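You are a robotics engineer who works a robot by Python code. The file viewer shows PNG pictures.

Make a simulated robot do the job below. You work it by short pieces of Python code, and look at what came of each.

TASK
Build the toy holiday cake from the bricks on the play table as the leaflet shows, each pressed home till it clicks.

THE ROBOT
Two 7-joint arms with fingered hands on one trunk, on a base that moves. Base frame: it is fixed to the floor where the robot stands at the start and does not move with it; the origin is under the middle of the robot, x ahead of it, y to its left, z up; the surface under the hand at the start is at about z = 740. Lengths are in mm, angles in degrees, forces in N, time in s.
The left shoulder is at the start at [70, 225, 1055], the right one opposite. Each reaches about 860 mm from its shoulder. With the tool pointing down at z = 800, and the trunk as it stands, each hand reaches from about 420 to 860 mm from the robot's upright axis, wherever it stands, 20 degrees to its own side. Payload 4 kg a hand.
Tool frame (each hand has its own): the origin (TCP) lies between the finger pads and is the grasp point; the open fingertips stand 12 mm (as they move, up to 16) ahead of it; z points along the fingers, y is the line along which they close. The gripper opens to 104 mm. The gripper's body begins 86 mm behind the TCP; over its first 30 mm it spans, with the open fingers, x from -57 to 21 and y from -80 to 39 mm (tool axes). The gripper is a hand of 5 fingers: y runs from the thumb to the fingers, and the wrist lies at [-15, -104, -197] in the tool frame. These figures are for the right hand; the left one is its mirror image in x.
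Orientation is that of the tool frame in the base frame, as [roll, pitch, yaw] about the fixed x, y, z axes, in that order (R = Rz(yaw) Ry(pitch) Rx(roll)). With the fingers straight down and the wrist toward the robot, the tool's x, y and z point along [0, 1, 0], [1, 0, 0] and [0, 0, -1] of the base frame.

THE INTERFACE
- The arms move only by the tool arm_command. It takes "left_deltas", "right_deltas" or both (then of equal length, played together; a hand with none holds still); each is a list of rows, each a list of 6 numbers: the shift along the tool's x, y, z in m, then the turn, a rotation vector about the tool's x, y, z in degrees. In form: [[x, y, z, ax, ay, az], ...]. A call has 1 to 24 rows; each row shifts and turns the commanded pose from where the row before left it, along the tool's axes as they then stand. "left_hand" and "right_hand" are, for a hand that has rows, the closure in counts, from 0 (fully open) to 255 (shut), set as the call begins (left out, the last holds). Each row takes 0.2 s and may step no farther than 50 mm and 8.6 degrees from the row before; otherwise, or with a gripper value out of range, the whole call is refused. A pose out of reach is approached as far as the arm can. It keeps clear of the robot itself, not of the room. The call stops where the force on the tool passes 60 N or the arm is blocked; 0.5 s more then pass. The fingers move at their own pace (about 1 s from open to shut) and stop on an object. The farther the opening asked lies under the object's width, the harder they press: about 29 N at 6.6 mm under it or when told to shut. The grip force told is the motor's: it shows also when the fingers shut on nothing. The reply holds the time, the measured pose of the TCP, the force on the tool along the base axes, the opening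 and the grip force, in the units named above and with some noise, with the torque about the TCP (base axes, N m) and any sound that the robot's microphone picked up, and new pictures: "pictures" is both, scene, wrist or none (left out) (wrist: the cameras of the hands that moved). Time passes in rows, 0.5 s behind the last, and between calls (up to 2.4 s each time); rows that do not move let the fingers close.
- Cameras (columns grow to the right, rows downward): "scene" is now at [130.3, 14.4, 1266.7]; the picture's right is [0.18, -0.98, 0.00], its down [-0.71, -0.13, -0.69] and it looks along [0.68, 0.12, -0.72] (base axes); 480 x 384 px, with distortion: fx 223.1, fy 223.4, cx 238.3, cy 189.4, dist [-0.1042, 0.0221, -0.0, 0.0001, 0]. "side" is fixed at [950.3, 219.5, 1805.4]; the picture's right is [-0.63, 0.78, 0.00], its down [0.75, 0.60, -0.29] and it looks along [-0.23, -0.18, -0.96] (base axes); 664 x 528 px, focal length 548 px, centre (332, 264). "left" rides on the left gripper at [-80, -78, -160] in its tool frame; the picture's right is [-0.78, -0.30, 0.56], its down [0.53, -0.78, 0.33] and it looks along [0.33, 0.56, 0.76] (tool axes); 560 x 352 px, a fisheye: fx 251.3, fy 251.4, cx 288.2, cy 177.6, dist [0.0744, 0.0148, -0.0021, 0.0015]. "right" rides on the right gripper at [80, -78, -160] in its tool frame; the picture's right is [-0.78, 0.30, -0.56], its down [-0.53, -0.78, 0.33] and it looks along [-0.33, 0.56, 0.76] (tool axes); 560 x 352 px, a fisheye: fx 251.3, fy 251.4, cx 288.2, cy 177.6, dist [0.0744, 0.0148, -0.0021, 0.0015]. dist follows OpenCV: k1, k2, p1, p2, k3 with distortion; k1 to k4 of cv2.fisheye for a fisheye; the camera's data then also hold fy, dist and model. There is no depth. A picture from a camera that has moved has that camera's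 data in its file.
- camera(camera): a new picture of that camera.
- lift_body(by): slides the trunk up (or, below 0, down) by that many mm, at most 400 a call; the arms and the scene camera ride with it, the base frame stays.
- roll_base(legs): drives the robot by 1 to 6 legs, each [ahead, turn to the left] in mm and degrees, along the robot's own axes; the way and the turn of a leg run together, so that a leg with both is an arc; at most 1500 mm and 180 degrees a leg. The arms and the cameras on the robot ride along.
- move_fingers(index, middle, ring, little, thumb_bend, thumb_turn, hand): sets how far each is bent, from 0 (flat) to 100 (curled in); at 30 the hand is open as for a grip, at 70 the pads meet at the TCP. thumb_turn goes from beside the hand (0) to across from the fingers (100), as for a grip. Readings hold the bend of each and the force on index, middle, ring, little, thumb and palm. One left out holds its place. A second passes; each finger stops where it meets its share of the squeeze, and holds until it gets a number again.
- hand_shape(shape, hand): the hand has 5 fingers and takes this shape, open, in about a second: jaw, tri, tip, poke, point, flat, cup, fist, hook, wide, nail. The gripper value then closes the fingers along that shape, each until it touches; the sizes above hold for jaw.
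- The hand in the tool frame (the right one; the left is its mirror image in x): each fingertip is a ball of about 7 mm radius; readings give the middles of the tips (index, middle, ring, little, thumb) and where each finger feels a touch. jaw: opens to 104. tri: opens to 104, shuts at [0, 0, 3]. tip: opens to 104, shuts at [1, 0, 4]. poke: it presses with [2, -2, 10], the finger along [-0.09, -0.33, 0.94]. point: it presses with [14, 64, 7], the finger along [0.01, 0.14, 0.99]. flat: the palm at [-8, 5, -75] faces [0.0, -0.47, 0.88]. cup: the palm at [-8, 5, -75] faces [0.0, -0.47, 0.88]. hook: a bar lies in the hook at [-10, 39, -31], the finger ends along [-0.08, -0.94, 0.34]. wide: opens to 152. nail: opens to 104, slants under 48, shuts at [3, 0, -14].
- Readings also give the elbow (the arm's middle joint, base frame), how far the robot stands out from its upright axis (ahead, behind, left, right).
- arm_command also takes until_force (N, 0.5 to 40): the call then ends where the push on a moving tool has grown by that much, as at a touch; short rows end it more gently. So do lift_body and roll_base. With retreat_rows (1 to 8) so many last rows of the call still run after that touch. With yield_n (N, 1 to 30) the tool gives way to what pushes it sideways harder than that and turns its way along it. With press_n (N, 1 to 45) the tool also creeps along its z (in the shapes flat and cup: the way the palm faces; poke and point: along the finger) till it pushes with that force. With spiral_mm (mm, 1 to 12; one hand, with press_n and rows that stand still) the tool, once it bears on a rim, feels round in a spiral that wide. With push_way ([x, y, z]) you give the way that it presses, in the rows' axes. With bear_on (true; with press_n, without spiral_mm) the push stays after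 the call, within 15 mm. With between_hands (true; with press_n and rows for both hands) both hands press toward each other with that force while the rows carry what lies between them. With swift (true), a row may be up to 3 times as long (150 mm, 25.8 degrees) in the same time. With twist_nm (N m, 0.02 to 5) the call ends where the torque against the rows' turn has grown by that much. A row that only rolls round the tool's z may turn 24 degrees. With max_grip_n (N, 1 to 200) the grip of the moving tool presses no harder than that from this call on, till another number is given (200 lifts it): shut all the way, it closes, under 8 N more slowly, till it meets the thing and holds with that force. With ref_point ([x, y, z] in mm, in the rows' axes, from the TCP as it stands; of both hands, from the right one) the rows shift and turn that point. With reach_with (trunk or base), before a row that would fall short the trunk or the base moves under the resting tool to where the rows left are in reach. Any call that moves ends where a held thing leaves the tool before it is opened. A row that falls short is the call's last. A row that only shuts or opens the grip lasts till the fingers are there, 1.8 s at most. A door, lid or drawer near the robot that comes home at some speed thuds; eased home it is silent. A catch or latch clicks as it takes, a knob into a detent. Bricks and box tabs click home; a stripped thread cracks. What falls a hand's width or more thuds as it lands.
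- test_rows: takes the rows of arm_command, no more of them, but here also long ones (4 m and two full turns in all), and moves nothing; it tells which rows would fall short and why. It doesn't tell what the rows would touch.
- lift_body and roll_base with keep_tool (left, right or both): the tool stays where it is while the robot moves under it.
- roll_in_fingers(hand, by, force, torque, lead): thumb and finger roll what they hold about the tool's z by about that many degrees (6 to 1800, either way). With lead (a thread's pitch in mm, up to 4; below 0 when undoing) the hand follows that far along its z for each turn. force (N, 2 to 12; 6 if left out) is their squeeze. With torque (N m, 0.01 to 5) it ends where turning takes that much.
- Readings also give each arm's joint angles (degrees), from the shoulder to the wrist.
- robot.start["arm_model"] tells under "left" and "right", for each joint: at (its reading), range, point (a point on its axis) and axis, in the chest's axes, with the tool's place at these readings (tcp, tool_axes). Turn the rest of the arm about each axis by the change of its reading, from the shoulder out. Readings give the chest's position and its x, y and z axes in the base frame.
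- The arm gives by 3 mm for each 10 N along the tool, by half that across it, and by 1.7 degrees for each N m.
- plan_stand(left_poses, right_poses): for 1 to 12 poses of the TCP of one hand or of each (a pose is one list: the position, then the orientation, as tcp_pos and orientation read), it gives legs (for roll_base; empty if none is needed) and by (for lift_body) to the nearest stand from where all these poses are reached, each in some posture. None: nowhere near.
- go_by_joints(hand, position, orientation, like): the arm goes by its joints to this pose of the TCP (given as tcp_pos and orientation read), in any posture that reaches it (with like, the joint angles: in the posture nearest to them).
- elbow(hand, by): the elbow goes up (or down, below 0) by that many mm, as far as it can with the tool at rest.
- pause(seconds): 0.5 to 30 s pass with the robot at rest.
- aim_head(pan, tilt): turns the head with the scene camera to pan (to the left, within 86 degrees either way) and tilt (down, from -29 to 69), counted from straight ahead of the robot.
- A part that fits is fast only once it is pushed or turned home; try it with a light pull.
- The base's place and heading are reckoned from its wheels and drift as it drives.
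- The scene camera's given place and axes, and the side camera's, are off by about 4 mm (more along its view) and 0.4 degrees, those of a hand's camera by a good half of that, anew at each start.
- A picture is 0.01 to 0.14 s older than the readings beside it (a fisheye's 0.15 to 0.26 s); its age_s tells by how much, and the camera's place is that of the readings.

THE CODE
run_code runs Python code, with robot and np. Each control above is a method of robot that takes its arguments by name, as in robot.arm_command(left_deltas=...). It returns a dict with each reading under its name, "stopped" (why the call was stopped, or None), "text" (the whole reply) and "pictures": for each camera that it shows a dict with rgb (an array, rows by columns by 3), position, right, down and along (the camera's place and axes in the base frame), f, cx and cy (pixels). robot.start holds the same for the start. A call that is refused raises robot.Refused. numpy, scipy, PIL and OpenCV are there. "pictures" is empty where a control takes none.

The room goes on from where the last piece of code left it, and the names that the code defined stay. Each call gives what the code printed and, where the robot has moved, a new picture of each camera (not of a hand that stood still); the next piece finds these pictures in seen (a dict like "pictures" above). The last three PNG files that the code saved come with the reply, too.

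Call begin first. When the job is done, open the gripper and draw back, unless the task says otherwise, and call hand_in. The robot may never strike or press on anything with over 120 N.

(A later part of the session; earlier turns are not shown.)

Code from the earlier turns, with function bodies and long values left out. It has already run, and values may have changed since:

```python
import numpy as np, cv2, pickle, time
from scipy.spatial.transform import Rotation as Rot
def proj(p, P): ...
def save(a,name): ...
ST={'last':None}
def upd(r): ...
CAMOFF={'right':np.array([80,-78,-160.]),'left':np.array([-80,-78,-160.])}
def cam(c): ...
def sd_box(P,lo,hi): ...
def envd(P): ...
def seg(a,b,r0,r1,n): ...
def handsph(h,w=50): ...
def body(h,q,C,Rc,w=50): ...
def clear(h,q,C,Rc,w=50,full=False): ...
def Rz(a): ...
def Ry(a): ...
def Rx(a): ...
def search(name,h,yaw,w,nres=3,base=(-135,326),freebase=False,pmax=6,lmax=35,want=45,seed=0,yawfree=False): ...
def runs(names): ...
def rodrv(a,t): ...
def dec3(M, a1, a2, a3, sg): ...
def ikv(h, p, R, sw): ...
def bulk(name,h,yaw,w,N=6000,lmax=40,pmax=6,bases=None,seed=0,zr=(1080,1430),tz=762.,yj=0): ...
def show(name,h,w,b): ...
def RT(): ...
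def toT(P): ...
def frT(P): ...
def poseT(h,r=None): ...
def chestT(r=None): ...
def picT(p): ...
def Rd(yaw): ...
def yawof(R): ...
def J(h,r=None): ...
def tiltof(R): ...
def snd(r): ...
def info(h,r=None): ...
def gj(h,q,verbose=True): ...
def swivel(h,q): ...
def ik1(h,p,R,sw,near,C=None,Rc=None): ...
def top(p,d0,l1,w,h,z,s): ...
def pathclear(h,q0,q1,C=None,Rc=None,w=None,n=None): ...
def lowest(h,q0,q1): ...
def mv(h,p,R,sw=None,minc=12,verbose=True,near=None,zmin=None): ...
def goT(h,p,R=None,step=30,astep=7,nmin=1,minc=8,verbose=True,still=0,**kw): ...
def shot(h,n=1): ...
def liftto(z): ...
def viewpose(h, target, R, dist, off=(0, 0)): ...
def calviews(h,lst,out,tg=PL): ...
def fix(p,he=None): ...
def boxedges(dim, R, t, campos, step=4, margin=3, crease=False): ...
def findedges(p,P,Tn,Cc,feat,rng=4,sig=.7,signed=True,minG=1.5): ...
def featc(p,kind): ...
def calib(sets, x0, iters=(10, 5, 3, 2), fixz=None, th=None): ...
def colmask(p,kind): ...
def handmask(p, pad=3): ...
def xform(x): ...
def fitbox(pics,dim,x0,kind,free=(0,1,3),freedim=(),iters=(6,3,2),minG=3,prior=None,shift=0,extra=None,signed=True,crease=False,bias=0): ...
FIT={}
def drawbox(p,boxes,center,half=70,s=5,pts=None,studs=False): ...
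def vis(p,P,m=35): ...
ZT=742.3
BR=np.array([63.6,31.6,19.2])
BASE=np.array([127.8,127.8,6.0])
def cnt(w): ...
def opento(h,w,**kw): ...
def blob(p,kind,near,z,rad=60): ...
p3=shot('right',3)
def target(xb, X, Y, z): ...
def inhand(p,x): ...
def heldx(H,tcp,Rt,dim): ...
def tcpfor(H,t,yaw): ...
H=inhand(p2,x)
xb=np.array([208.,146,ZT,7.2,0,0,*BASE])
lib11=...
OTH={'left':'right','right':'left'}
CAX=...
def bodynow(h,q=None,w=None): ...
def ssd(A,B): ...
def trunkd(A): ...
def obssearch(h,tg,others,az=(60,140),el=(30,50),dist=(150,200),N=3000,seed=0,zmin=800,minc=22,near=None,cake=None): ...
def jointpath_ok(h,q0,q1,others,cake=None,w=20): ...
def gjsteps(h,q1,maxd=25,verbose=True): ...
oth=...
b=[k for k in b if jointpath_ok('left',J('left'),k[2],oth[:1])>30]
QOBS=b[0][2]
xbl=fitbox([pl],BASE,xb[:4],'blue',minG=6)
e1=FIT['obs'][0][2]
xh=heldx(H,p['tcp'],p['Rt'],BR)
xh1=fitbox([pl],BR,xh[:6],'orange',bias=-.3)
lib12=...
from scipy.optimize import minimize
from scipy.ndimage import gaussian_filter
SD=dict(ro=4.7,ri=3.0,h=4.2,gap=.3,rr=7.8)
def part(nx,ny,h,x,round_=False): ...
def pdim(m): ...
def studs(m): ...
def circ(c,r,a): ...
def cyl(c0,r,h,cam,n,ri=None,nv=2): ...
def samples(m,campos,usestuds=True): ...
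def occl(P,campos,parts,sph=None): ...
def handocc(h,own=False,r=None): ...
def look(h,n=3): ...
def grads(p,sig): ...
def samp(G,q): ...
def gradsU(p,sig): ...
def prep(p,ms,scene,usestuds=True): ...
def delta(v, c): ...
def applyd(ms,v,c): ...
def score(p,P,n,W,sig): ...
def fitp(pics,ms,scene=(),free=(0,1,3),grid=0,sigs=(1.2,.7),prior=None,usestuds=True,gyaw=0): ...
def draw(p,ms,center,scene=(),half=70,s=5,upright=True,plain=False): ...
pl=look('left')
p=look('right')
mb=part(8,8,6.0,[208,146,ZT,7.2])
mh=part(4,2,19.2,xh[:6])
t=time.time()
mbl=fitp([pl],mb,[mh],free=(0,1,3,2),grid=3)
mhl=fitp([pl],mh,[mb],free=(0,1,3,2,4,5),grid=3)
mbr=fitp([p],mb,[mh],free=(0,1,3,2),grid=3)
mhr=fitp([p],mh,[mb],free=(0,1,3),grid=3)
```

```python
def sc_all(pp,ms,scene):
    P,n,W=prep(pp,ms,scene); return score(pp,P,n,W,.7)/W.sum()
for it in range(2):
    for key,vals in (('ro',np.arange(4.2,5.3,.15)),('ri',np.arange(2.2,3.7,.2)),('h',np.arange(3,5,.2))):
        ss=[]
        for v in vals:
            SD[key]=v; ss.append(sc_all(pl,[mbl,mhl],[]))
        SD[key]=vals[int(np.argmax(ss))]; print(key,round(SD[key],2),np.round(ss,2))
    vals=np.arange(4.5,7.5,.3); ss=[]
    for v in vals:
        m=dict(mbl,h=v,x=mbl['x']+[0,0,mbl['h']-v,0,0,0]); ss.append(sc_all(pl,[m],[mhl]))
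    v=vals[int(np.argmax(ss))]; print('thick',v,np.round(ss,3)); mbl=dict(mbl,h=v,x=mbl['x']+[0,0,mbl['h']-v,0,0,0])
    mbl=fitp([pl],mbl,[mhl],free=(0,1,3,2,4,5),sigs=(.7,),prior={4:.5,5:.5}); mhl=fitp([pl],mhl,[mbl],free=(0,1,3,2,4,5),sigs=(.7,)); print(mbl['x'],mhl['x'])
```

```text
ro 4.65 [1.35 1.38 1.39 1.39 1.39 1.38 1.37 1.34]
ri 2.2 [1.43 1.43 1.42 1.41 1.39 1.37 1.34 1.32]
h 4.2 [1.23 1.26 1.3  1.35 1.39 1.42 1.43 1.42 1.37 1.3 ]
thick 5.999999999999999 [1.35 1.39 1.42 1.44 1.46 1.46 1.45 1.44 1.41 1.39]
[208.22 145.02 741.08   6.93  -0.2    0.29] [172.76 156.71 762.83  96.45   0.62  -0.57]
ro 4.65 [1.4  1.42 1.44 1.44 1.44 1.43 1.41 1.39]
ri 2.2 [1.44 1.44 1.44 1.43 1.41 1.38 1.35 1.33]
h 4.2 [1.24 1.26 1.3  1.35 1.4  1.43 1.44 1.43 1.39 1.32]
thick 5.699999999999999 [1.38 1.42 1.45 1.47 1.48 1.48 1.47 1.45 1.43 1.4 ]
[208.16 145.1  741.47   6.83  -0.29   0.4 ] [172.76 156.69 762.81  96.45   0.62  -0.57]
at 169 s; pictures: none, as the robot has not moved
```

```python
SD.update(ro=4.65,ri=2.5,h=4.1)
lib13 = r'''
def register(p,build,scene=(),grid=0,free=(0,1,3,2,4,5),init=None):
    # returns picture with camera moved so that the build sits at its canonical pose
    q=p
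    if init is not None: q=movecam(p,*init)
    fitp([q],build,scene,free=free,grid=grid,prior={2:2.,4:.35,5:.35},sigs=(1.1,.7) if grid else (.9,.7))
    c=build[0]['x'][:3]+[0,0,build[0]['h']]; R,t=delta(FIT['v'],c)
    if init is not None: R,t=init[0]@R,init[0]@t+init[1]
    o=movecam(p,R,t); o['reg']=(R,t); o['regv']=np.r_[R@c+t-c,Rot.from_matrix(R).as_euler('zyx',degrees=True)]; o['regs']=FIT['s']; o['regn']=FIT['n'][0]
    return o
def movecam(p,R,t):
    q=dict(p); q['position']=R.T@(p['position']-t)
    for k in ('right','down','along'): q[k]=R.T@p[k]
    if 'sph' in p: q['sph']=np.c_[(p['sph'][:,:3]-t)@R,p['sph'][:,3]]
    if 'tcp' in p: q['tcp']=R.T@(p['tcp']-t); q['Rt']=R.T@p['Rt']
    return q
def mfrom(m,H,tcp,Rt):
    R=Rt@H[0]; e=Rot.from_matrix(R).as_euler('xyz',degrees=True); return dict(m,x=np.r_[tcp+Rt@H[1],e[2],e[0],e[1]])
def hfrom(m,tcp,Rt):
    R,t=xform(m['x']); return Rt.T@R,Rt.T@(t-tcp)
def offs(m,tg):
    d=Rz(XB[3]).T@(m['x'][:3]-tg['x'][:3]); dy=(m['x'][3]-tg['x'][3]+45)%90-45
    return np.r_[d,0 if m['round'] else dy,m['x'][4:6]]
REG={}
def measure(h,m,H,obs=True,grid=0,free=(0,1,3,2,4,5),gridh=0,show=True):
    hs=[h]+([OTH[h]] if obs else []); raw=[look(k) for k in hs]
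    m0=mfrom(m,H,raw[0]['tcp'],raw[0]['Rt'])
    ps=[register(p,BUILD,[m0],grid=grid,init=REG.get(k) if not grid else None) for p,k in zip(raw,hs)]
    for p,k in zip(ps,hs): REG[k]=p['reg']
    m0=mfrom(m,H,ps[0]['tcp'],ps[0]['Rt'])
    if m['round']: free=[f for f in free if f!=3]
    m1=fitp(ps,m0,BUILD,free=free,grid=gridh,prior={2:2.,4:3,5:3})
    print('  reg',[(np.round(p['regv'],1).tolist(),p['regs'],p['regn']) for p in ps],'held',np.round(FIT['v'],1),FIT['s'],FIT['n'])
    ST['ps']=ps; ST['m']=m1
    if show: showm()
    return m1,hfrom(m1,ps[0]['tcp'],ps[0]['Rt']),ps
def showm(name='m.png',plain=False,half=60,s=5):
    m=ST['m']; save(np.hstack([draw(p,[m]+BUILD,m['x'][:3]+[0,0,5],half=half,s=s,plain=plain) for p in ST['ps']]),name)
def correct(h,m,tg,dz,ps,level=True,gain=1.):
    # move the tool so the held part m gets to dz above tg
    R,t=xform(m['x']); o=offs(m,tg)
    Rn=Rz(m['x'][3]-o[3])@(np.eye(3) if level else Ry(m['x'][5])@Rx(m['x'][4])); tn=tg['x'][:3]+[0,0,dz]
    dR=Rn@R.T; p=ps[0]; tcp=tn+dR@(p['tcp']-t); Rt=dR@p['Rt']
    Rg,tg_=p['reg']; return Rg@tcp+tg_,Rg@Rt
def slot(nx,ny,hh,X,Y,z,along='X',round_=False):
    return part(nx,ny,hh,np.r_[target(XB,X,Y,z),XB[3]+(90 if along=='X' else 0)],round_)
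'''
open('lib13.py','w').write(lib13); exec(lib13)
XB=np.array([208.5,146,741.7,7.0,0,0]); BUILD=[part(8,8,6.0,XB)]; Z0=XB[2]+6.0
tgA=slot(4,2,19.2,3,2,Z0)
t=time.time()
m,H,ps=measure('right',mh,H,gridh=2.5); print(offs(m,tgA),time.time()-t)
P_,R_=correct('right',m,tgA,6.5,ps); print(P_,yawof(R_),tiltof(R_))
r=goT('right',P_,R_,step=5)
m,H,ps=measure('right',mh,H); print(offs(m,tgA))
```

```text
reg [([0.7, 0.7, 0.2, -0.4, -0.0, 0.1], np.float64(1.06), 950), ([-0.4, -0.7, -0.4, 0.0, 0.2, -0.1], np.float64(1.46), 1384)] held [ 0.4  1.3  0.3 -0.9  0.4  0.6] 1.18 [225, 348]
[-2.03  0.16 15.87 -0.42  0.62 -0.6 ] 14.18460202217102
[174.74 158.5  772.73] 7.584197558408741 [-0.71 -0.61]
r T [175.  159.  773.3] yaw 7.9 tilt [-0.7 -0.9] F [ 0.3 -0.1 -0.2] w 24.1 gf 20.0 q [ 27  18 -46  98  15 -70  26] clr 54 table 32 stop None []
  reg [([-0.2, -0.1, -0.6, -0.3, -0.0, 0.2], np.float64(1.1), 931), ([-0.4, -0.9, -0.4, -0.1, 0.3, -0.3], np.float64(1.48), 1252)] held [-0.  -1.1 -0.6  1.8 -0.2  0.1] 1.2 [224, 367]
[ 1.16 -0.1   7.35  2.04  0.19  0.51]
at 172 s; pictures: scene, right, side, m.png
```

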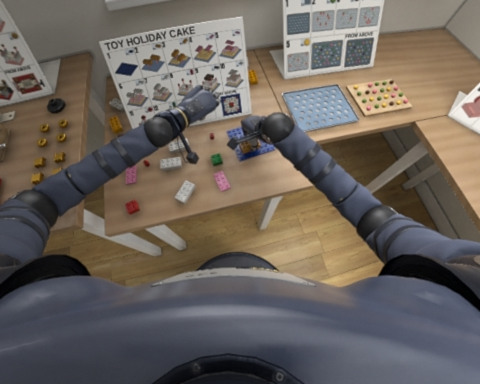

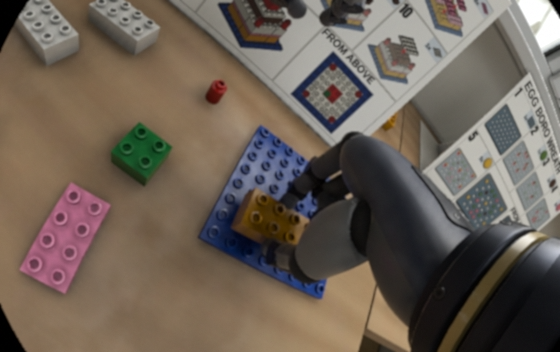

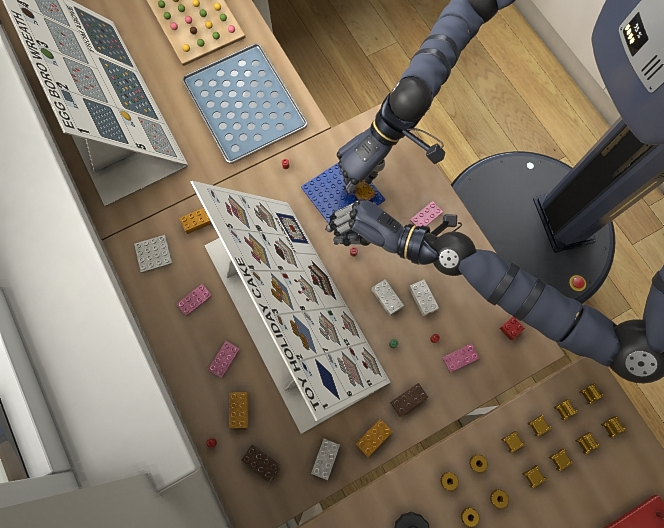

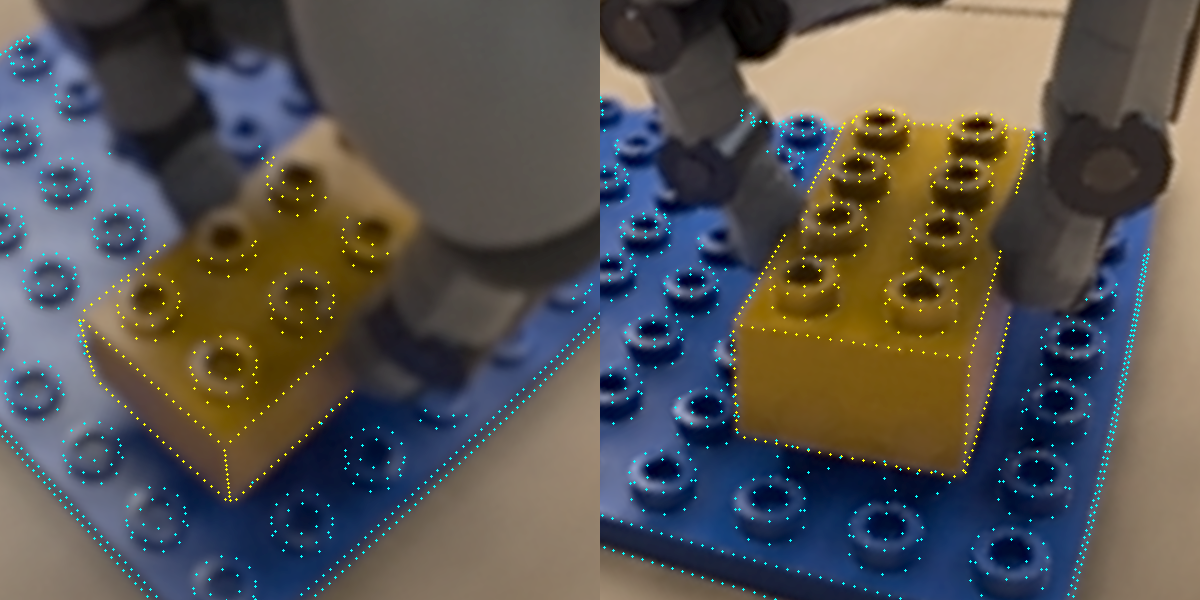

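```python
P_,R_=correct('right',m,tgA,5.5,ps); r=goT('right',P_,R_,step=5,nmin=2)
m,H,ps=measure('right',mh,H); print(offs(m,tgA), ST['last']['right_fingertips'][0], ST['last']['right_fingertips'][4])
r=upd(robot.arm_command(right_deltas=[[0.]*6]*6,press_n=4)); info('right')
m,H,ps=measure('right',mh,H); print(offs(m,tgA)); info('right')
```

```text
r T [174.2 158.9 770.2] yaw 5.4 tilt [-0.9 -0.5] F [ 0.2 -0.2  0.8] w 24.1 gf 19.7 q [ 26  18 -46  98  13 -70  29] clr 50 table 32 stop None []
  reg [([-1.0, -0.1, -1.5, -0.4, -0.0, 0.3], np.float64(1.12), 900), ([-0.4, -0.7, -0.2, -0.2, 0.4, -0.4], np.float64(1.46), 1293)] held [-1.3 -1.  -0.2  0.5  0.4  0.1] 1.18 [226, 366]
[-0.41 -0.61  4.82  0.06  0.04 -0.08] [0.1, 20.6, 3.8] [-0.2, -20.7, 3.3]
r T [173.3 158.4 769.6] yaw 5.6 tilt [-1.2 -0.4] F [-0.8 -0.6  2.6] w 24.2 gf 19.8 q [ 26  18 -46  98  13 -70  29] clr 49 table 32 stop None []
  reg [([-0.2, -0.7, -0.5, -0.1, -0.0, 0.3], np.float64(1.11), 901), ([-0.2, -1.4, -0.3, 0.0, 0.4, -0.4], np.float64(1.47), 1312)] held [ 1.6  0.6  0.4 -0.2 -0.3  0.5] 1.16 [224, 369]
[-0.36 -0.02  3.58 -0.18  0.32  0.08]
r T [173.3 158.3 769.6] yaw 5.6 tilt [-1.2 -0.4] F [-1.2 -0.9  3.7] w 24.2 gf 20.7 q [ 26  18 -46  98  13 -70  29] clr 49 table 32 stop None []
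at 176 s; pictures: scene, right, side, m.png
```

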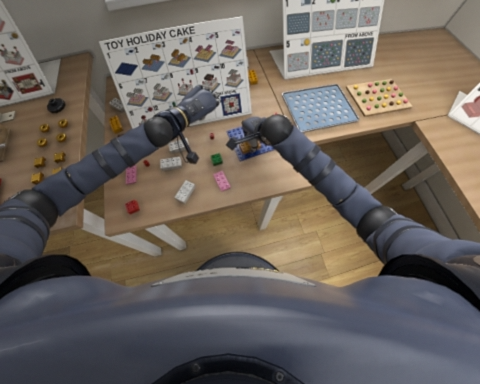

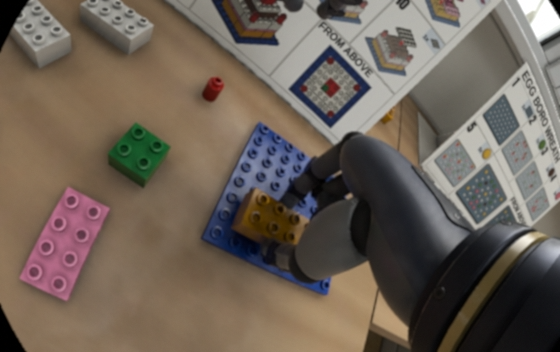

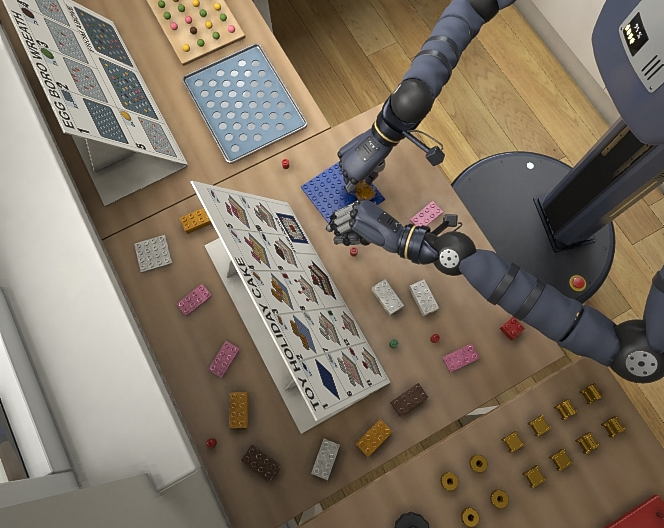

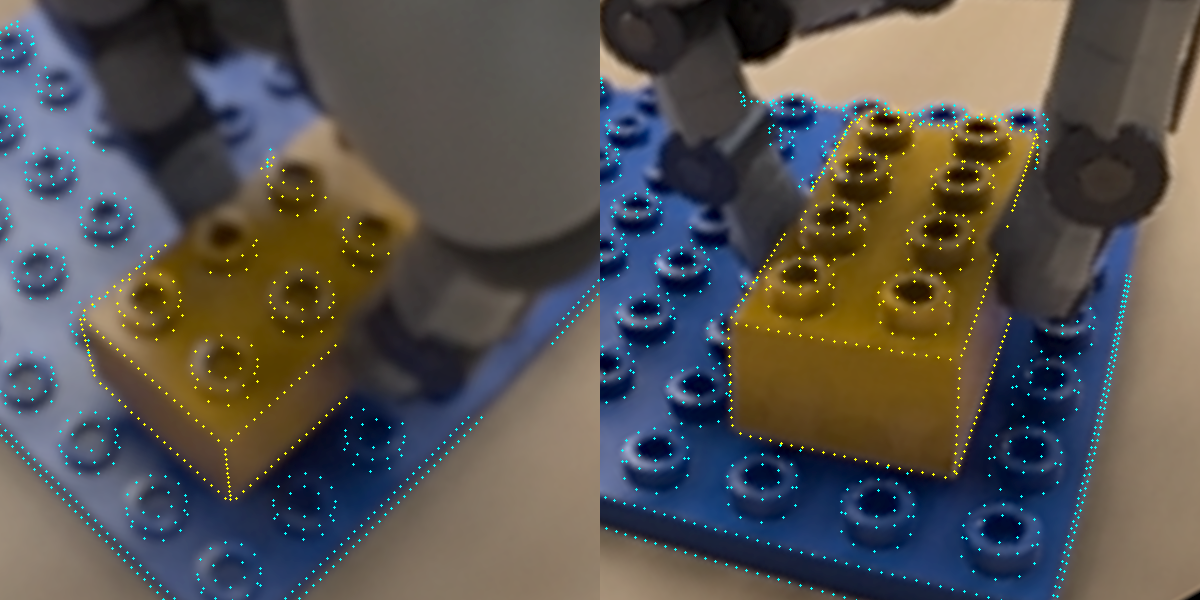

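```python
for f in (8,13,18,24):
    r=upd(robot.arm_command(right_deltas=[[0.]*6]*5,press_n=f)); info('right'); print(r['right_fingertips'][0],r['right_fingertips'][4],r['right_finger forces'])
    if snd(r): break
print(r['text'][-400:])
m,H,ps=measure('right',mh,H); print(offs(m,tgA)); info('right')
```

```text
r T [173.4 158.3 769.1] yaw 5.6 tilt [-1.3 -0.4] F [-1.8 -0.7  6.6] w 24.7 gf 20.2 q [ 26  18 -46  98  13 -69  29] clr 49 table 32 stop None []
[0.1, 20.6, 3.8] [-0.2, -20.7, 3.3] [19.2, 0.0, 0.0, 0.0, 21.4, 0.0]
r T [175.1 157.9 768.6] yaw 5.7 tilt [-1.4 -0.4] F [-2.  -1.2 11.3] w 24.9 gf 20.3 q [ 26  18 -46  98  13 -69  29] clr 48 table 32 stop None []
[0.1, 20.6, 3.8] [-0.2, -20.7, 3.3] [19.8, 0.1, 0.0, 0.1, 21.8, 0.0]
r T [173.9 158.2 765.1] yaw 5.8 tilt [-1.5 -0.4] F [-2.9 -1.3 15.4] w 25.1 gf 20.1 q [ 26  18 -46  98  13 -68  29] clr 46 table 32 stop None []
[0.5, 19.1, 3.0] [-0.1, -20.7, 2.7] [20.7, 0.1, 0.0, 0.0, 22.5, 0.1]
r T [175.4 158.6 762.7] yaw 5.7 tilt [-1.8 -0.4] F [-4.  -1.6 19.6] w 27.3 gf 20.4 q [ 26  18 -46  97  13 -68  29] clr 44 table 32 stop None ['heard: click']
[0.5, 19.1, 3.0] [-0.4, -21.1, 2.4] [20.1, 0.1, 0.0, 0.0, 26.5, 0.0]
]
right_elbow: [129.5, -61.9, 908.4]
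right joints allow a turn about the tool's z of: [60.0, -150.0]
trunk travel left (down, up): [-685.0, 255.0]
robot x, y, heading: [142.3, 315.7, -37.0]
stands out: [636.0, 270.0, 493.0, 386.0]
chest position: [138.2, 320.6, 1190.5]
chest axes: [[0.7999, -0.6002, 0.0028], [0.6002, 0.7999, 0.0001], [-0.0023, 0.0016, 1.0]]
head pan, tilt: [0.0, 66.0]
heard: click
  reg [([-0.2, 0.2, -0.7, -0.0, -0.0, 0.4], np.float64(1.13), 903), ([0.8, -1.5, -1.0, -0.0, 0.4, -0.4], np.float64(1.46), 1304)] held [-2.   0.4  3.1  0.1 -0.   0.4] 1.1 [215, 373]
[-0.14 -0.25  0.   -0.11  0.08  0.15]
r T [175.3 158.7 762.7] yaw 5.7 tilt [-1.8 -0.4] F [-3.7 -2.2 22.8] w 27.3 gf 19.6 q [ 26  18 -46  97  13 -68  29] clr 44 table 32 stop None []
at 182 s; pictures: scene, right, side, m.png
```

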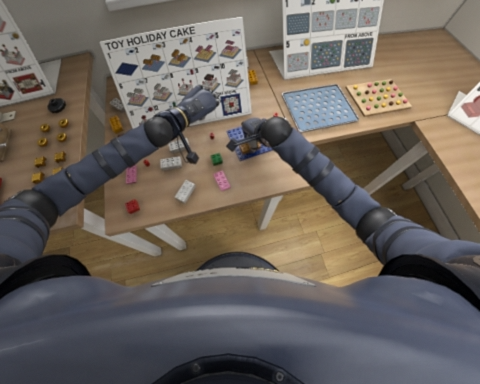

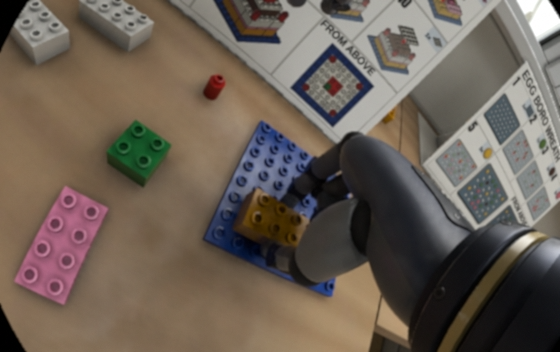

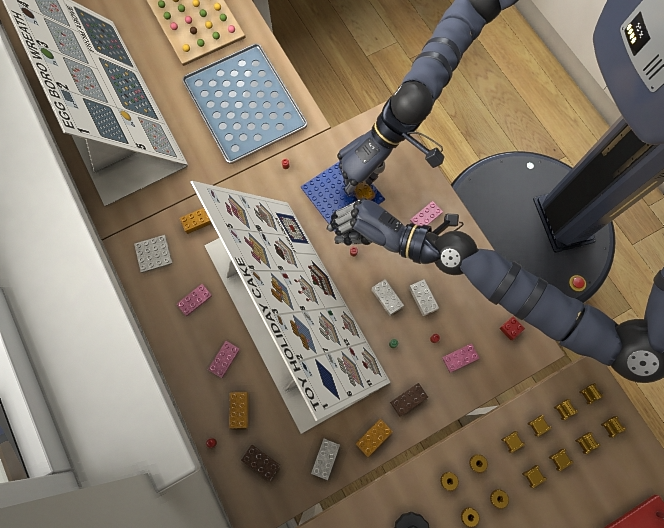

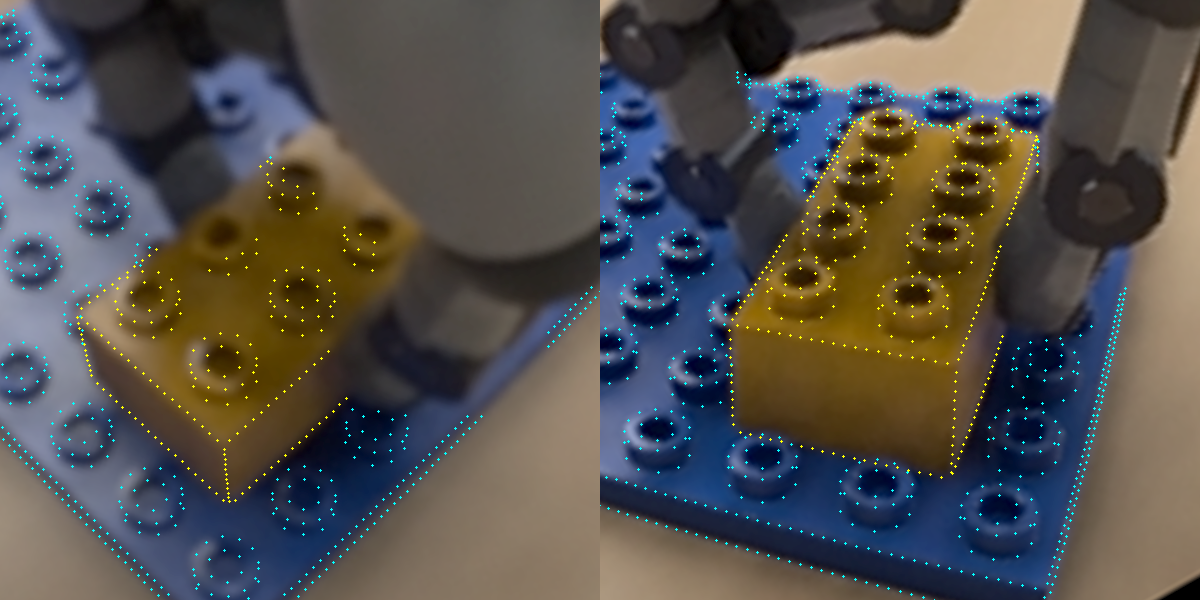

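```python
def release(h,w=42,up_=45):
    r=upd(robot.arm_command(**{h+'_deltas':[[0.]*6]*6},press_n=1.5)); info(h)
    r=opento(h,w); info(h)
    r=goT(h,poseT(h)[0]+[0,0,up_],step=8,minc=None)
    return r
r=release('right')
BUILD.append(tgA)
pl=look('left'); q=register(pl,BUILD[:1],BUILD); mm=fitp([q],tgA,BUILD,free=(0,1,3,2,4,5)); print(offs(mm,tgA),q['regv'])
save(draw(q,BUILD,tgA['x'][:3],half=70,s=6,plain=True),'a.png')
```

```text
r T [174.7 158.9 765.6] yaw 5.6 tilt [-1.1 -0.5] F [ 0.1 -0.4  7. ] w 26.6 gf 20.5 q [ 26  18 -46  98  13 -69  29] clr 45 table 32 stop None []
r T [173.9 158.1 763.1] yaw 5.5 tilt [-0.9 -0.5] F [0.4 0.1 0.8] w 42.7 gf 0.1 q [ 26  18 -46  98  13 -69  29] clr 43 table 32 stop None []
r T [173.2 158.1 809. ] yaw 5.7 tilt [-1.  -0.6] F [ 0.2  0.7 -0.4] w 42.7 gf 0.2 q [ 28  18 -45 103  15 -76  29] clr 88 table 32 stop None []
[ 0.09 -0.67 -0.28 -0.12  0.3   0.18] [-0.54 -1.56 -1.53  0.05  0.3  -0.18]
at 187 s; pictures: scene, right, side, a.png
```

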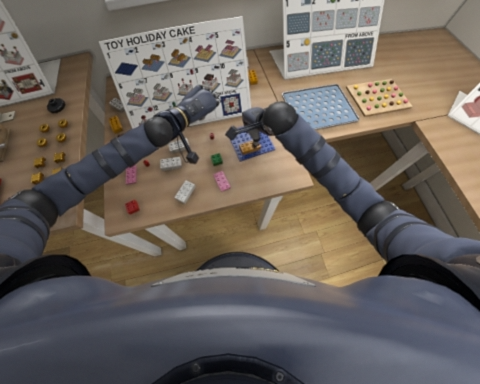

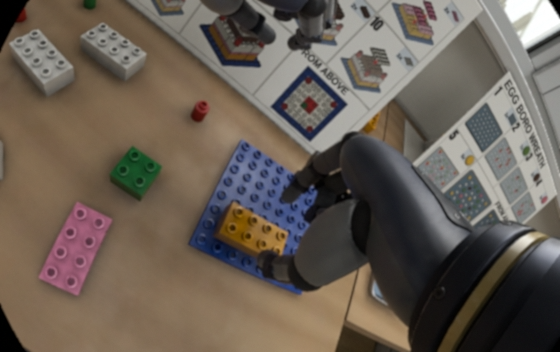

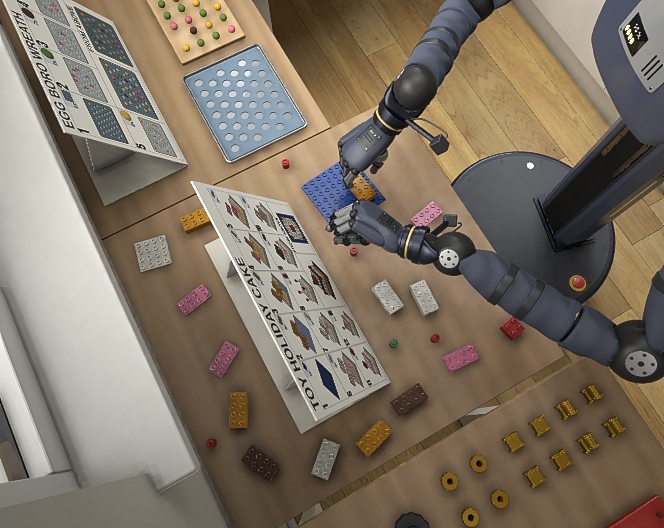

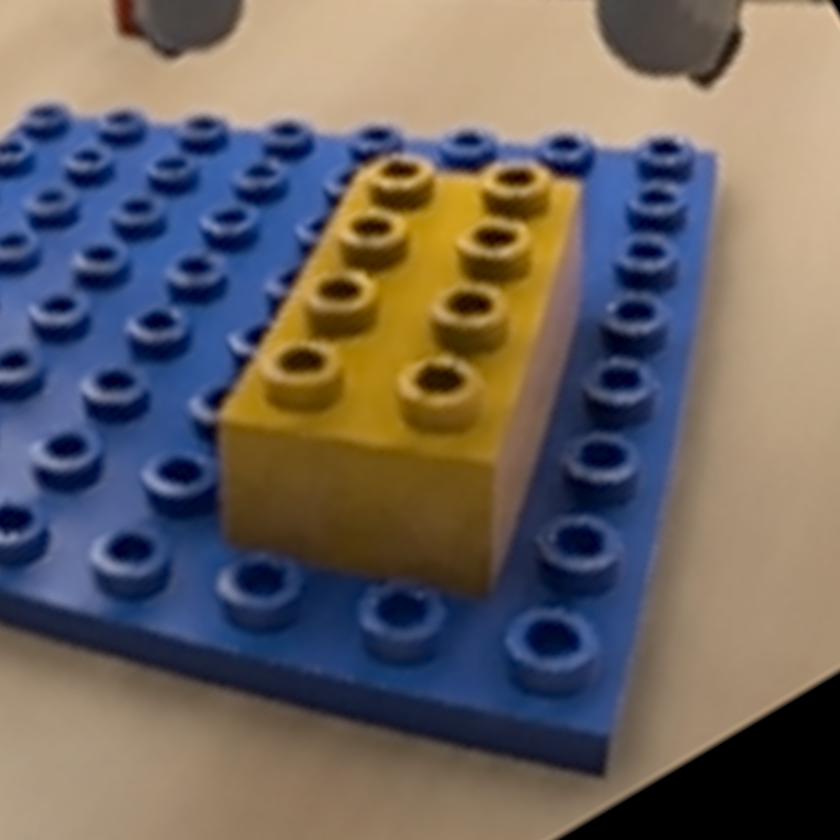

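```python
lib14 = r'''
def findpart(h,m,grid=5,gyaw=6,p=None,scene=()):
    p=p or look(h,2)
    fr=(0,1) if m['round'] else (0,1,3)
    m1=fitp([p],m,scene,free=fr,grid=grid,gyaw=0 if m['round'] else gyaw); print('  part',np.round(m1['x'][:4],1),'moved',np.round(FIT['v'][[0,1,3]],1),'s',FIT['s'],FIT['n'])
    ST['fp']=(p,m1); return m1,p
def showp(name='p.png',half=60,s=5,plain=False):
    p,m=ST['fp']; save(draw(p,[m],m['x'][:3],half=half,s=s,plain=plain),name)
def tips(h): t=ST['last'][h+'_fingertips']; return np.array([t[0],t[4]])
def shut(h,f=20,**kw):
    r=upd(robot.arm_command(**{h+'_deltas':[[0.]*6]*kw.pop('n',1),h+'_hand':255},max_grip_n=f,**kw)); info(h); print('  tips',tips(h).tolist(),r[h+'_finger forces']); return r
'''
open('lib14.py','w').write(lib14); exec(lib14)
p0,R0=poseT('left'); r=goT('left',p0+[-20,90,90],R0)
QLP=ik1('left',[170,450,1010],Rd(-20),70,np.array([53,60,-46,134,53,-89,54]))[0]
print(jointpath_ok('left',J('left'),QLP,[bodynow('right')])); gjsteps('left',QLP,40)
ZT=741.7
mp=part(4,2,6.4,[81.5,273,ZT,11.9])
r=goT('right',[120,200,830],Rd(55)); r=goT('right',[81.5,273,790],Rd(101.9)); r=opento('right',46)
mp,p=findpart('right',mp); showp()
```

```text
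l T [268.2 338.5 951. ] yaw -81.9 tilt [-36.6  33.7] F [ 0.1 -0.6  0.5] w 9.6 gf 0.1 q [ 42  59 -61 116  12 -19  20] clr 110 lstuff 10 stop None []
109.8501331349704
l T [ 170.4  449.9 1009.9] yaw -19.9 tilt [-0.4 -0.1] F [0.4 0.5 0.2] w 9.6 gf 0.0 q [ 52  64 -43 134  56 -87  53] clr 168 lstuff 6 stop None []
r T [119.1 199.8 830.8] yaw 55.1 tilt [-0.3  0. ] F [-0.2  0.2  0.8] w 42.7 gf 0.1 q [ 36  26 -50 104  55 -70 -15] clr 111 table 32 stop None []
r T [ 84.  273.7 788.4] yaw 101.9 tilt [ 0.1 -0.1] F [-0.3 -0.2 -0.2] w 42.7 gf 0.0 q [ 43  15 -61  88  75 -78 -60] clr 71 table 32 stop None []
  part [ 80.5 273.9 741.7  11.7] moved [-1.   0.9 -0.2] s 0.91 [349]
at 196 s; pictures: scene, right, left, side, p.png
```

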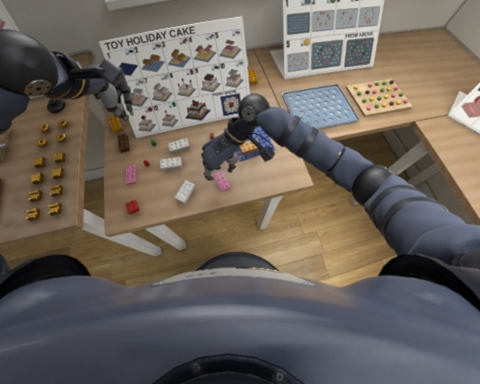

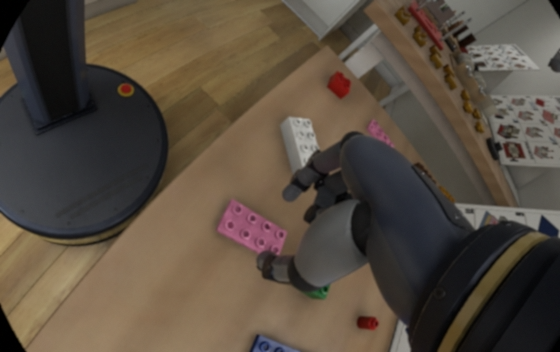

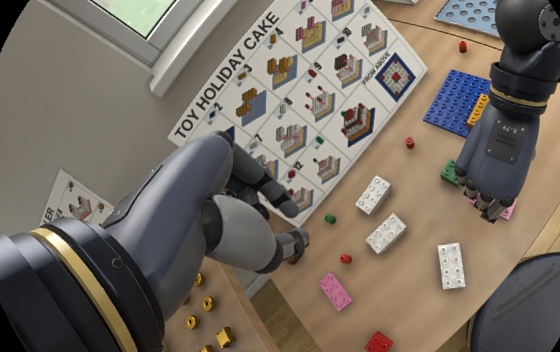

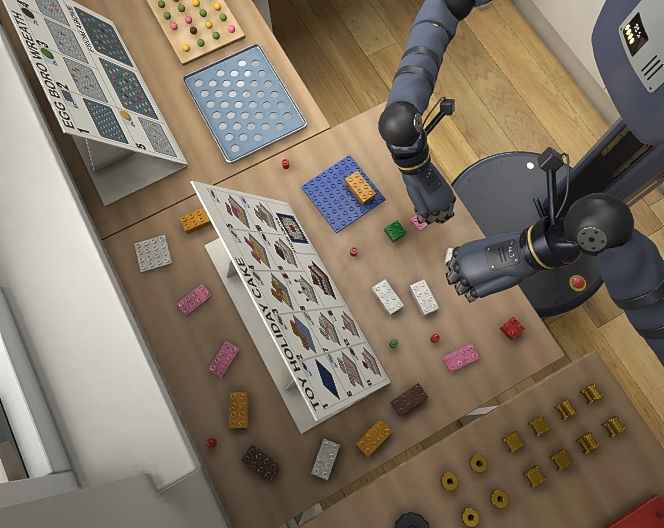

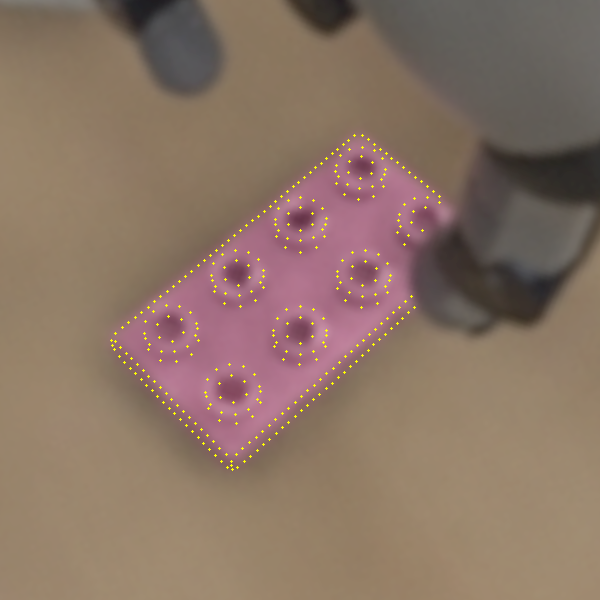

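```python
x=mp['x']; R_=Rd(x[3]+90)
r=goT('right',[x[0],x[1],762],R_,step=8); r=goT('right',[x[0],x[1],758],R_,step=8)
r=upd(robot.arm_command(right_deltas=[[0.]*6]*8,press_n=2.5)); info('right'); print(tips('right'))
p1=look('right',2)
r=shut('right',10,n=4,press_n=2)
p2=look('right',2)
r=goT('right',poseT('right')[0]+[0,0,25],step=6); print(tips('right'))
p3=look('right',2); pl=look('left',2)
save(np.hstack([draw(q,[],p3['tcp'] if q is pl else q['tcp'],half=40,s=4,plain=True) for q in (p1,p2,p3,pl)]),'a.png')
```

```text
r T [ 78.5 272.9 761.7] yaw 101.7 tilt [0.1 0. ] F [-0.2  0.7  0.3] w 44.9 gf 0.1 q [ 41  15 -62  85  74 -76 -62] clr 44 table 32 stop None []
r T [ 81.  273.3 759.7] yaw 101.7 tilt [0.1 0. ] F [-0.4  1.2 -0.3] w 44.9 gf 0.1 q [ 41  14 -62  84  74 -76 -63] clr 40 table 32 stop None []
r T [ 80.8 274.3 752.1] yaw 101.7 tilt [0. 0.] F [-0.   0.1  0.3] w 44.9 gf 0.0 q [ 40  14 -62  83  74 -75 -64] clr 33 table 32 stop None []
[[  0.   28.8   4.1]
 [ -1.3 -29.9   2.9]]
r T [ 80.6 274.3 753.3] yaw 101.7 tilt [-0.1 -0.1] F [-0.1  0.9  3.3] w 22.0 gf 5.0 q [ 40  14 -62  84  74 -75 -64] clr 34 table 32 stop None []
  tips [[0.4, 20.5, 4.8], [0.1, -21.8, 3.5]] [3.4, 0.1, 0.0, 0.0, 1.9, 0.0]
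r T [ 80.  272.2 764.3] yaw 102.0 tilt [-0.2  0.3] F [ 0.3 -1.2 -0.5] w 3.4 gf 0.1 q [ 41  15 -62  85  75 -76 -63] clr 45 table 32 stop stopped in row 4 (right hand): the held thing left the tool; the commanded pose is now the measured one ['stopped in row 4 (right hand): the held thing left the tool; the commanded pose is now the measured one']
Traceback (most recent call last):
  File "code41", line 7, in <module>
    r=goT('right',poseT('right')[0]+[0,0,25],step=6); print(tips('right'))
RuntimeError: stopped stopped in row 4 (right hand): the held thing left the tool; the commanded pose is now the measured one
at 203 s; pictures: scene, right, side
```

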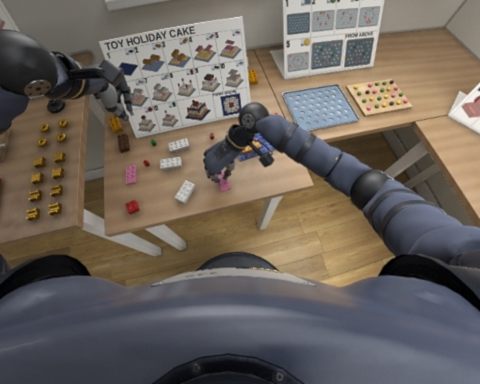

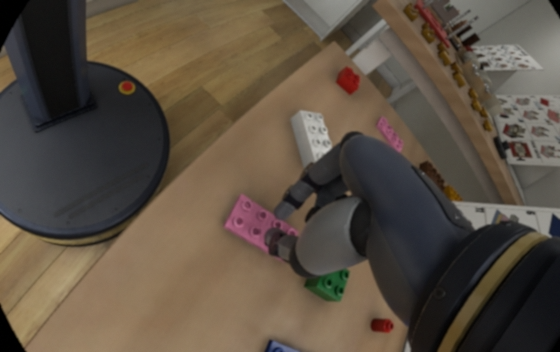

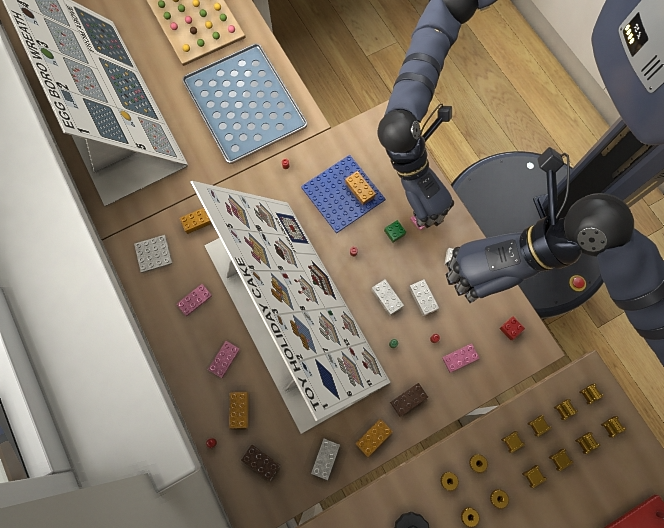

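```python
r=goT('right',[80,273,795],R_,step=8)
r=upd(robot.hand_shape(shape='nail',hand='right')); print(r['right_grip_width'],tips('right').tolist(),r['right_bend'])
for w in (60,52,46,42,36,30,22,14,44):
    r=opento('right',w); print(w,r['right_grip_width'],tips('right').tolist(),r['right_bend'])
mp,p=findpart('right',mp); showp()
pl=look('left',2); save(draw(pl,[],p['tcp'],half=50,s=6,plain=True),'a.png')
```

```text
r T [ 82.4 274.4 795.1] yaw 101.7 tilt [-0.  -0.2] F [ 0.1 -0.4 -0.7] w 0.1 gf 9.6 q [ 43  15 -61  89  75 -79 -59] clr 76 table 32 stop None []
94.4 [[0.1, 52.5, 3.5], [0.2, -57.5, 2.2]] [34.0, 93.0, 96.0, 97.0, 34.0, 98.0]
60 60.1 [[0.1, 37.0, -5.6], [0.1, -37.8, -6.6]] [51.0, 93.0, 95.0, 96.0, 38.0, 100.0]
52 52.7 [[0.2, 33.0, -11.3], [-0.8, -33.9, -10.2]] [56.0, 93.0, 95.0, 96.0, 38.0, 100.0]
46 46.0 [[1.3, 30.0, -14.3], [0.3, -31.2, -14.1]] [61.0, 93.0, 95.0, 97.0, 39.0, 100.0]
42 42.0 [[0.7, 27.9, -14.4], [0.7, -28.7, -15.2]] [64.0, 93.0, 95.0, 96.0, 41.0, 100.0]
36 35.7 [[2.2, 24.2, -13.6], [1.6, -25.8, -15.2]] [68.0, 93.0, 95.0, 96.0, 46.0, 100.0]
30 28.3 [[2.1, 18.9, -15.1], [2.1, -22.0, -16.2]] [72.0, 94.0, 96.0, 97.0, 50.0, 100.0]
22 22.5 [[3.2, 17.1, -13.8], [3.0, -19.0, -14.6]] [72.0, 93.0, 95.0, 96.0, 50.0, 100.0]
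14 14.1 [[3.1, 13.8, -14.4], [3.1, -15.1, -14.4]] [73.0, 93.0, 95.0, 96.0, 50.0, 100.0]
44 43.9 [[0.6, 29.3, -13.1], [1.2, -30.3, -15.0]] [62.0, 93.0, 95.0, 96.0, 40.0, 100.0]
  part [ 79.2 272.4 741.7   9.7] moved [-1.3 -1.5 -2. ] s 0.94 [360]
at 217 s; pictures: scene, right, side, p.png, a.png
```

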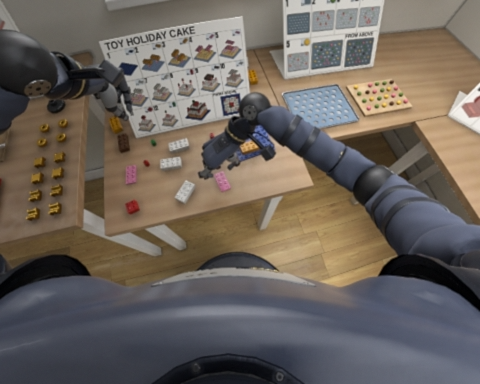

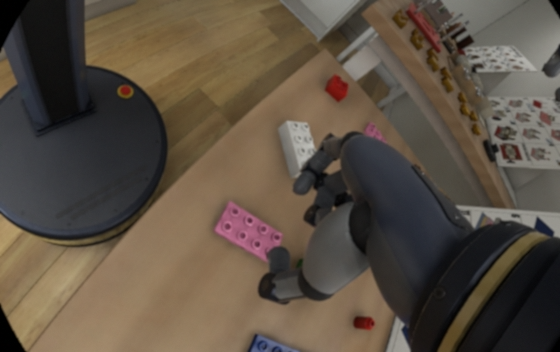

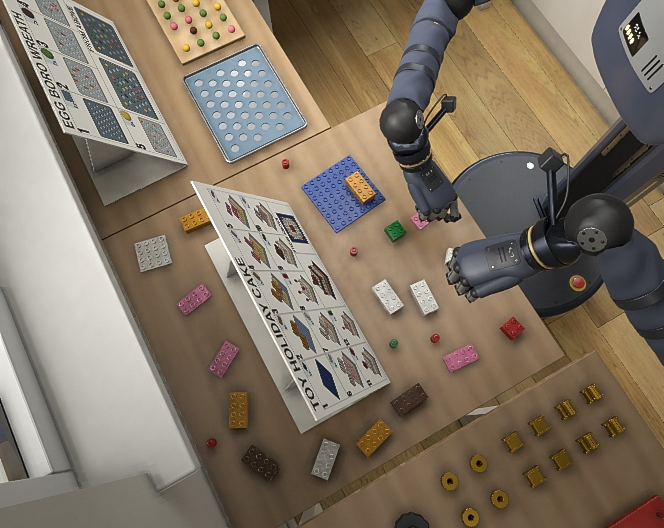

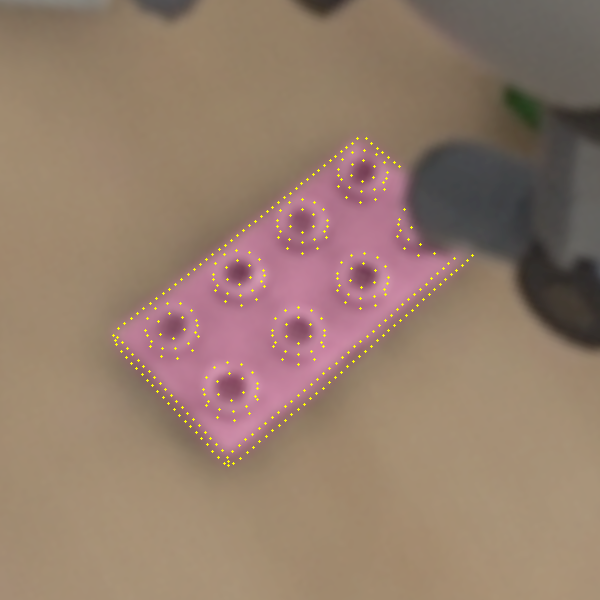

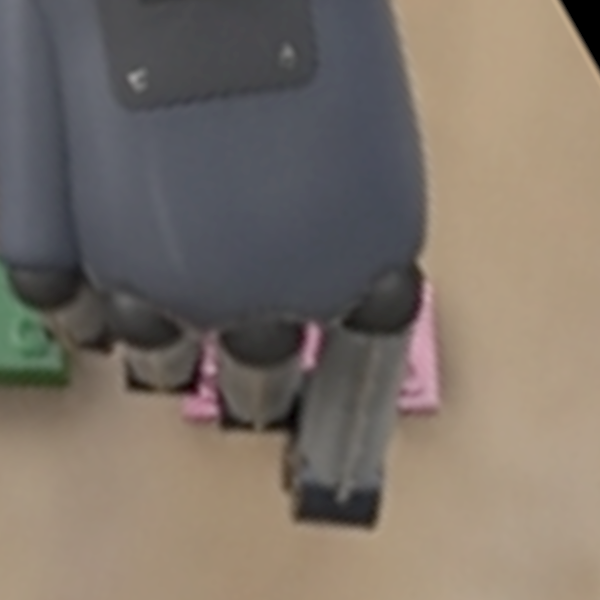

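```python
x=mp['x']; R_=Rd(x[3]+90)
r=goT('right',[x[0],x[1],748],R_,step=8); r=goT('right',[x[0],x[1],741],R_,step=4)
r=upd(robot.arm_command(right_deltas=[[0.]*6]*10,press_n=3)); info('right'); print(tips('right').tolist(),r['right_finger forces'])
p1=look('right',2)
r=shut('right',5,n=6,press_n=3)
p2=look('right',2)
try: r=goT('right',poseT('right')[0]+[0,0,24],step=8)
except RuntimeError as e: print(e)
print(tips('right').tolist(),ST['last']['right_finger forces'])
p3=look('right',2); pl=look('left',2)
save(np.hstack([draw(q,[],(p3['tcp'] if q is pl else q['tcp'])+[0,0,10],half=45,s=4,plain=True) for q in (p1,p2,p3,pl)]),'a.png')
```

```text
r T [ 78.9 270.9 748.1] yaw 100.0 tilt [-0.1  0. ] F [ 0.1 -0.2  0. ] w 44.1 gf 0.1 q [ 39  15 -62  84  73 -74 -63] clr 28 table 32 stop None []
r T [ 79.1 273.1 741.9] yaw 99.5 tilt [0. 0.] F [-0.  -0.4  1. ] w 44.1 gf 0.1 q [ 39  15 -62  84  73 -73 -63] clr 21 table 32 stop None []
r T [ 79.3 273.3 734.1] yaw 99.4 tilt [-0.3 -0.1] F [ 0.1 -0.3  1.4] w 43.4 gf 0.1 q [ 38  14 -62  82  73 -73 -64] clr 14 table 32 stop None []
[[0.6, 29.3, -13.1], [1.2, -30.3, -15.0]] [2.3, 0.0, 0.0, 0.0, 0.1, 0.0]
r T [ 79.4 272.8 733. ] yaw 99.5 tilt [0.3 0.1] F [ 0.1 -0.3  3.4] w 26.4 gf 5.4 q [ 38  14 -62  82  72 -73 -64] clr 14 table 32 stop None []
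  tips [[3.3, 16.9, -14.2], [1.7, -25.3, -15.3]] [8.3, 0.0, 0.0, 0.1, 6.5, 0.0]
r T [ 79.1 272.7 758.7] yaw 99.5 tilt [0.3 0.1] F [ 0.4 -0.1 -0.4] w 25.9 gf 4.8 q [ 40  15 -62  86  73 -75 -61] clr 40 table 32 stop None []
[[2.4, 17.6, -12.7], [0.6, -26.5, -14.5]] [4.8, 0.0, 0.0, 0.0, 4.9, 0.0]
at 226 s; pictures: scene, right, side, a.png
```

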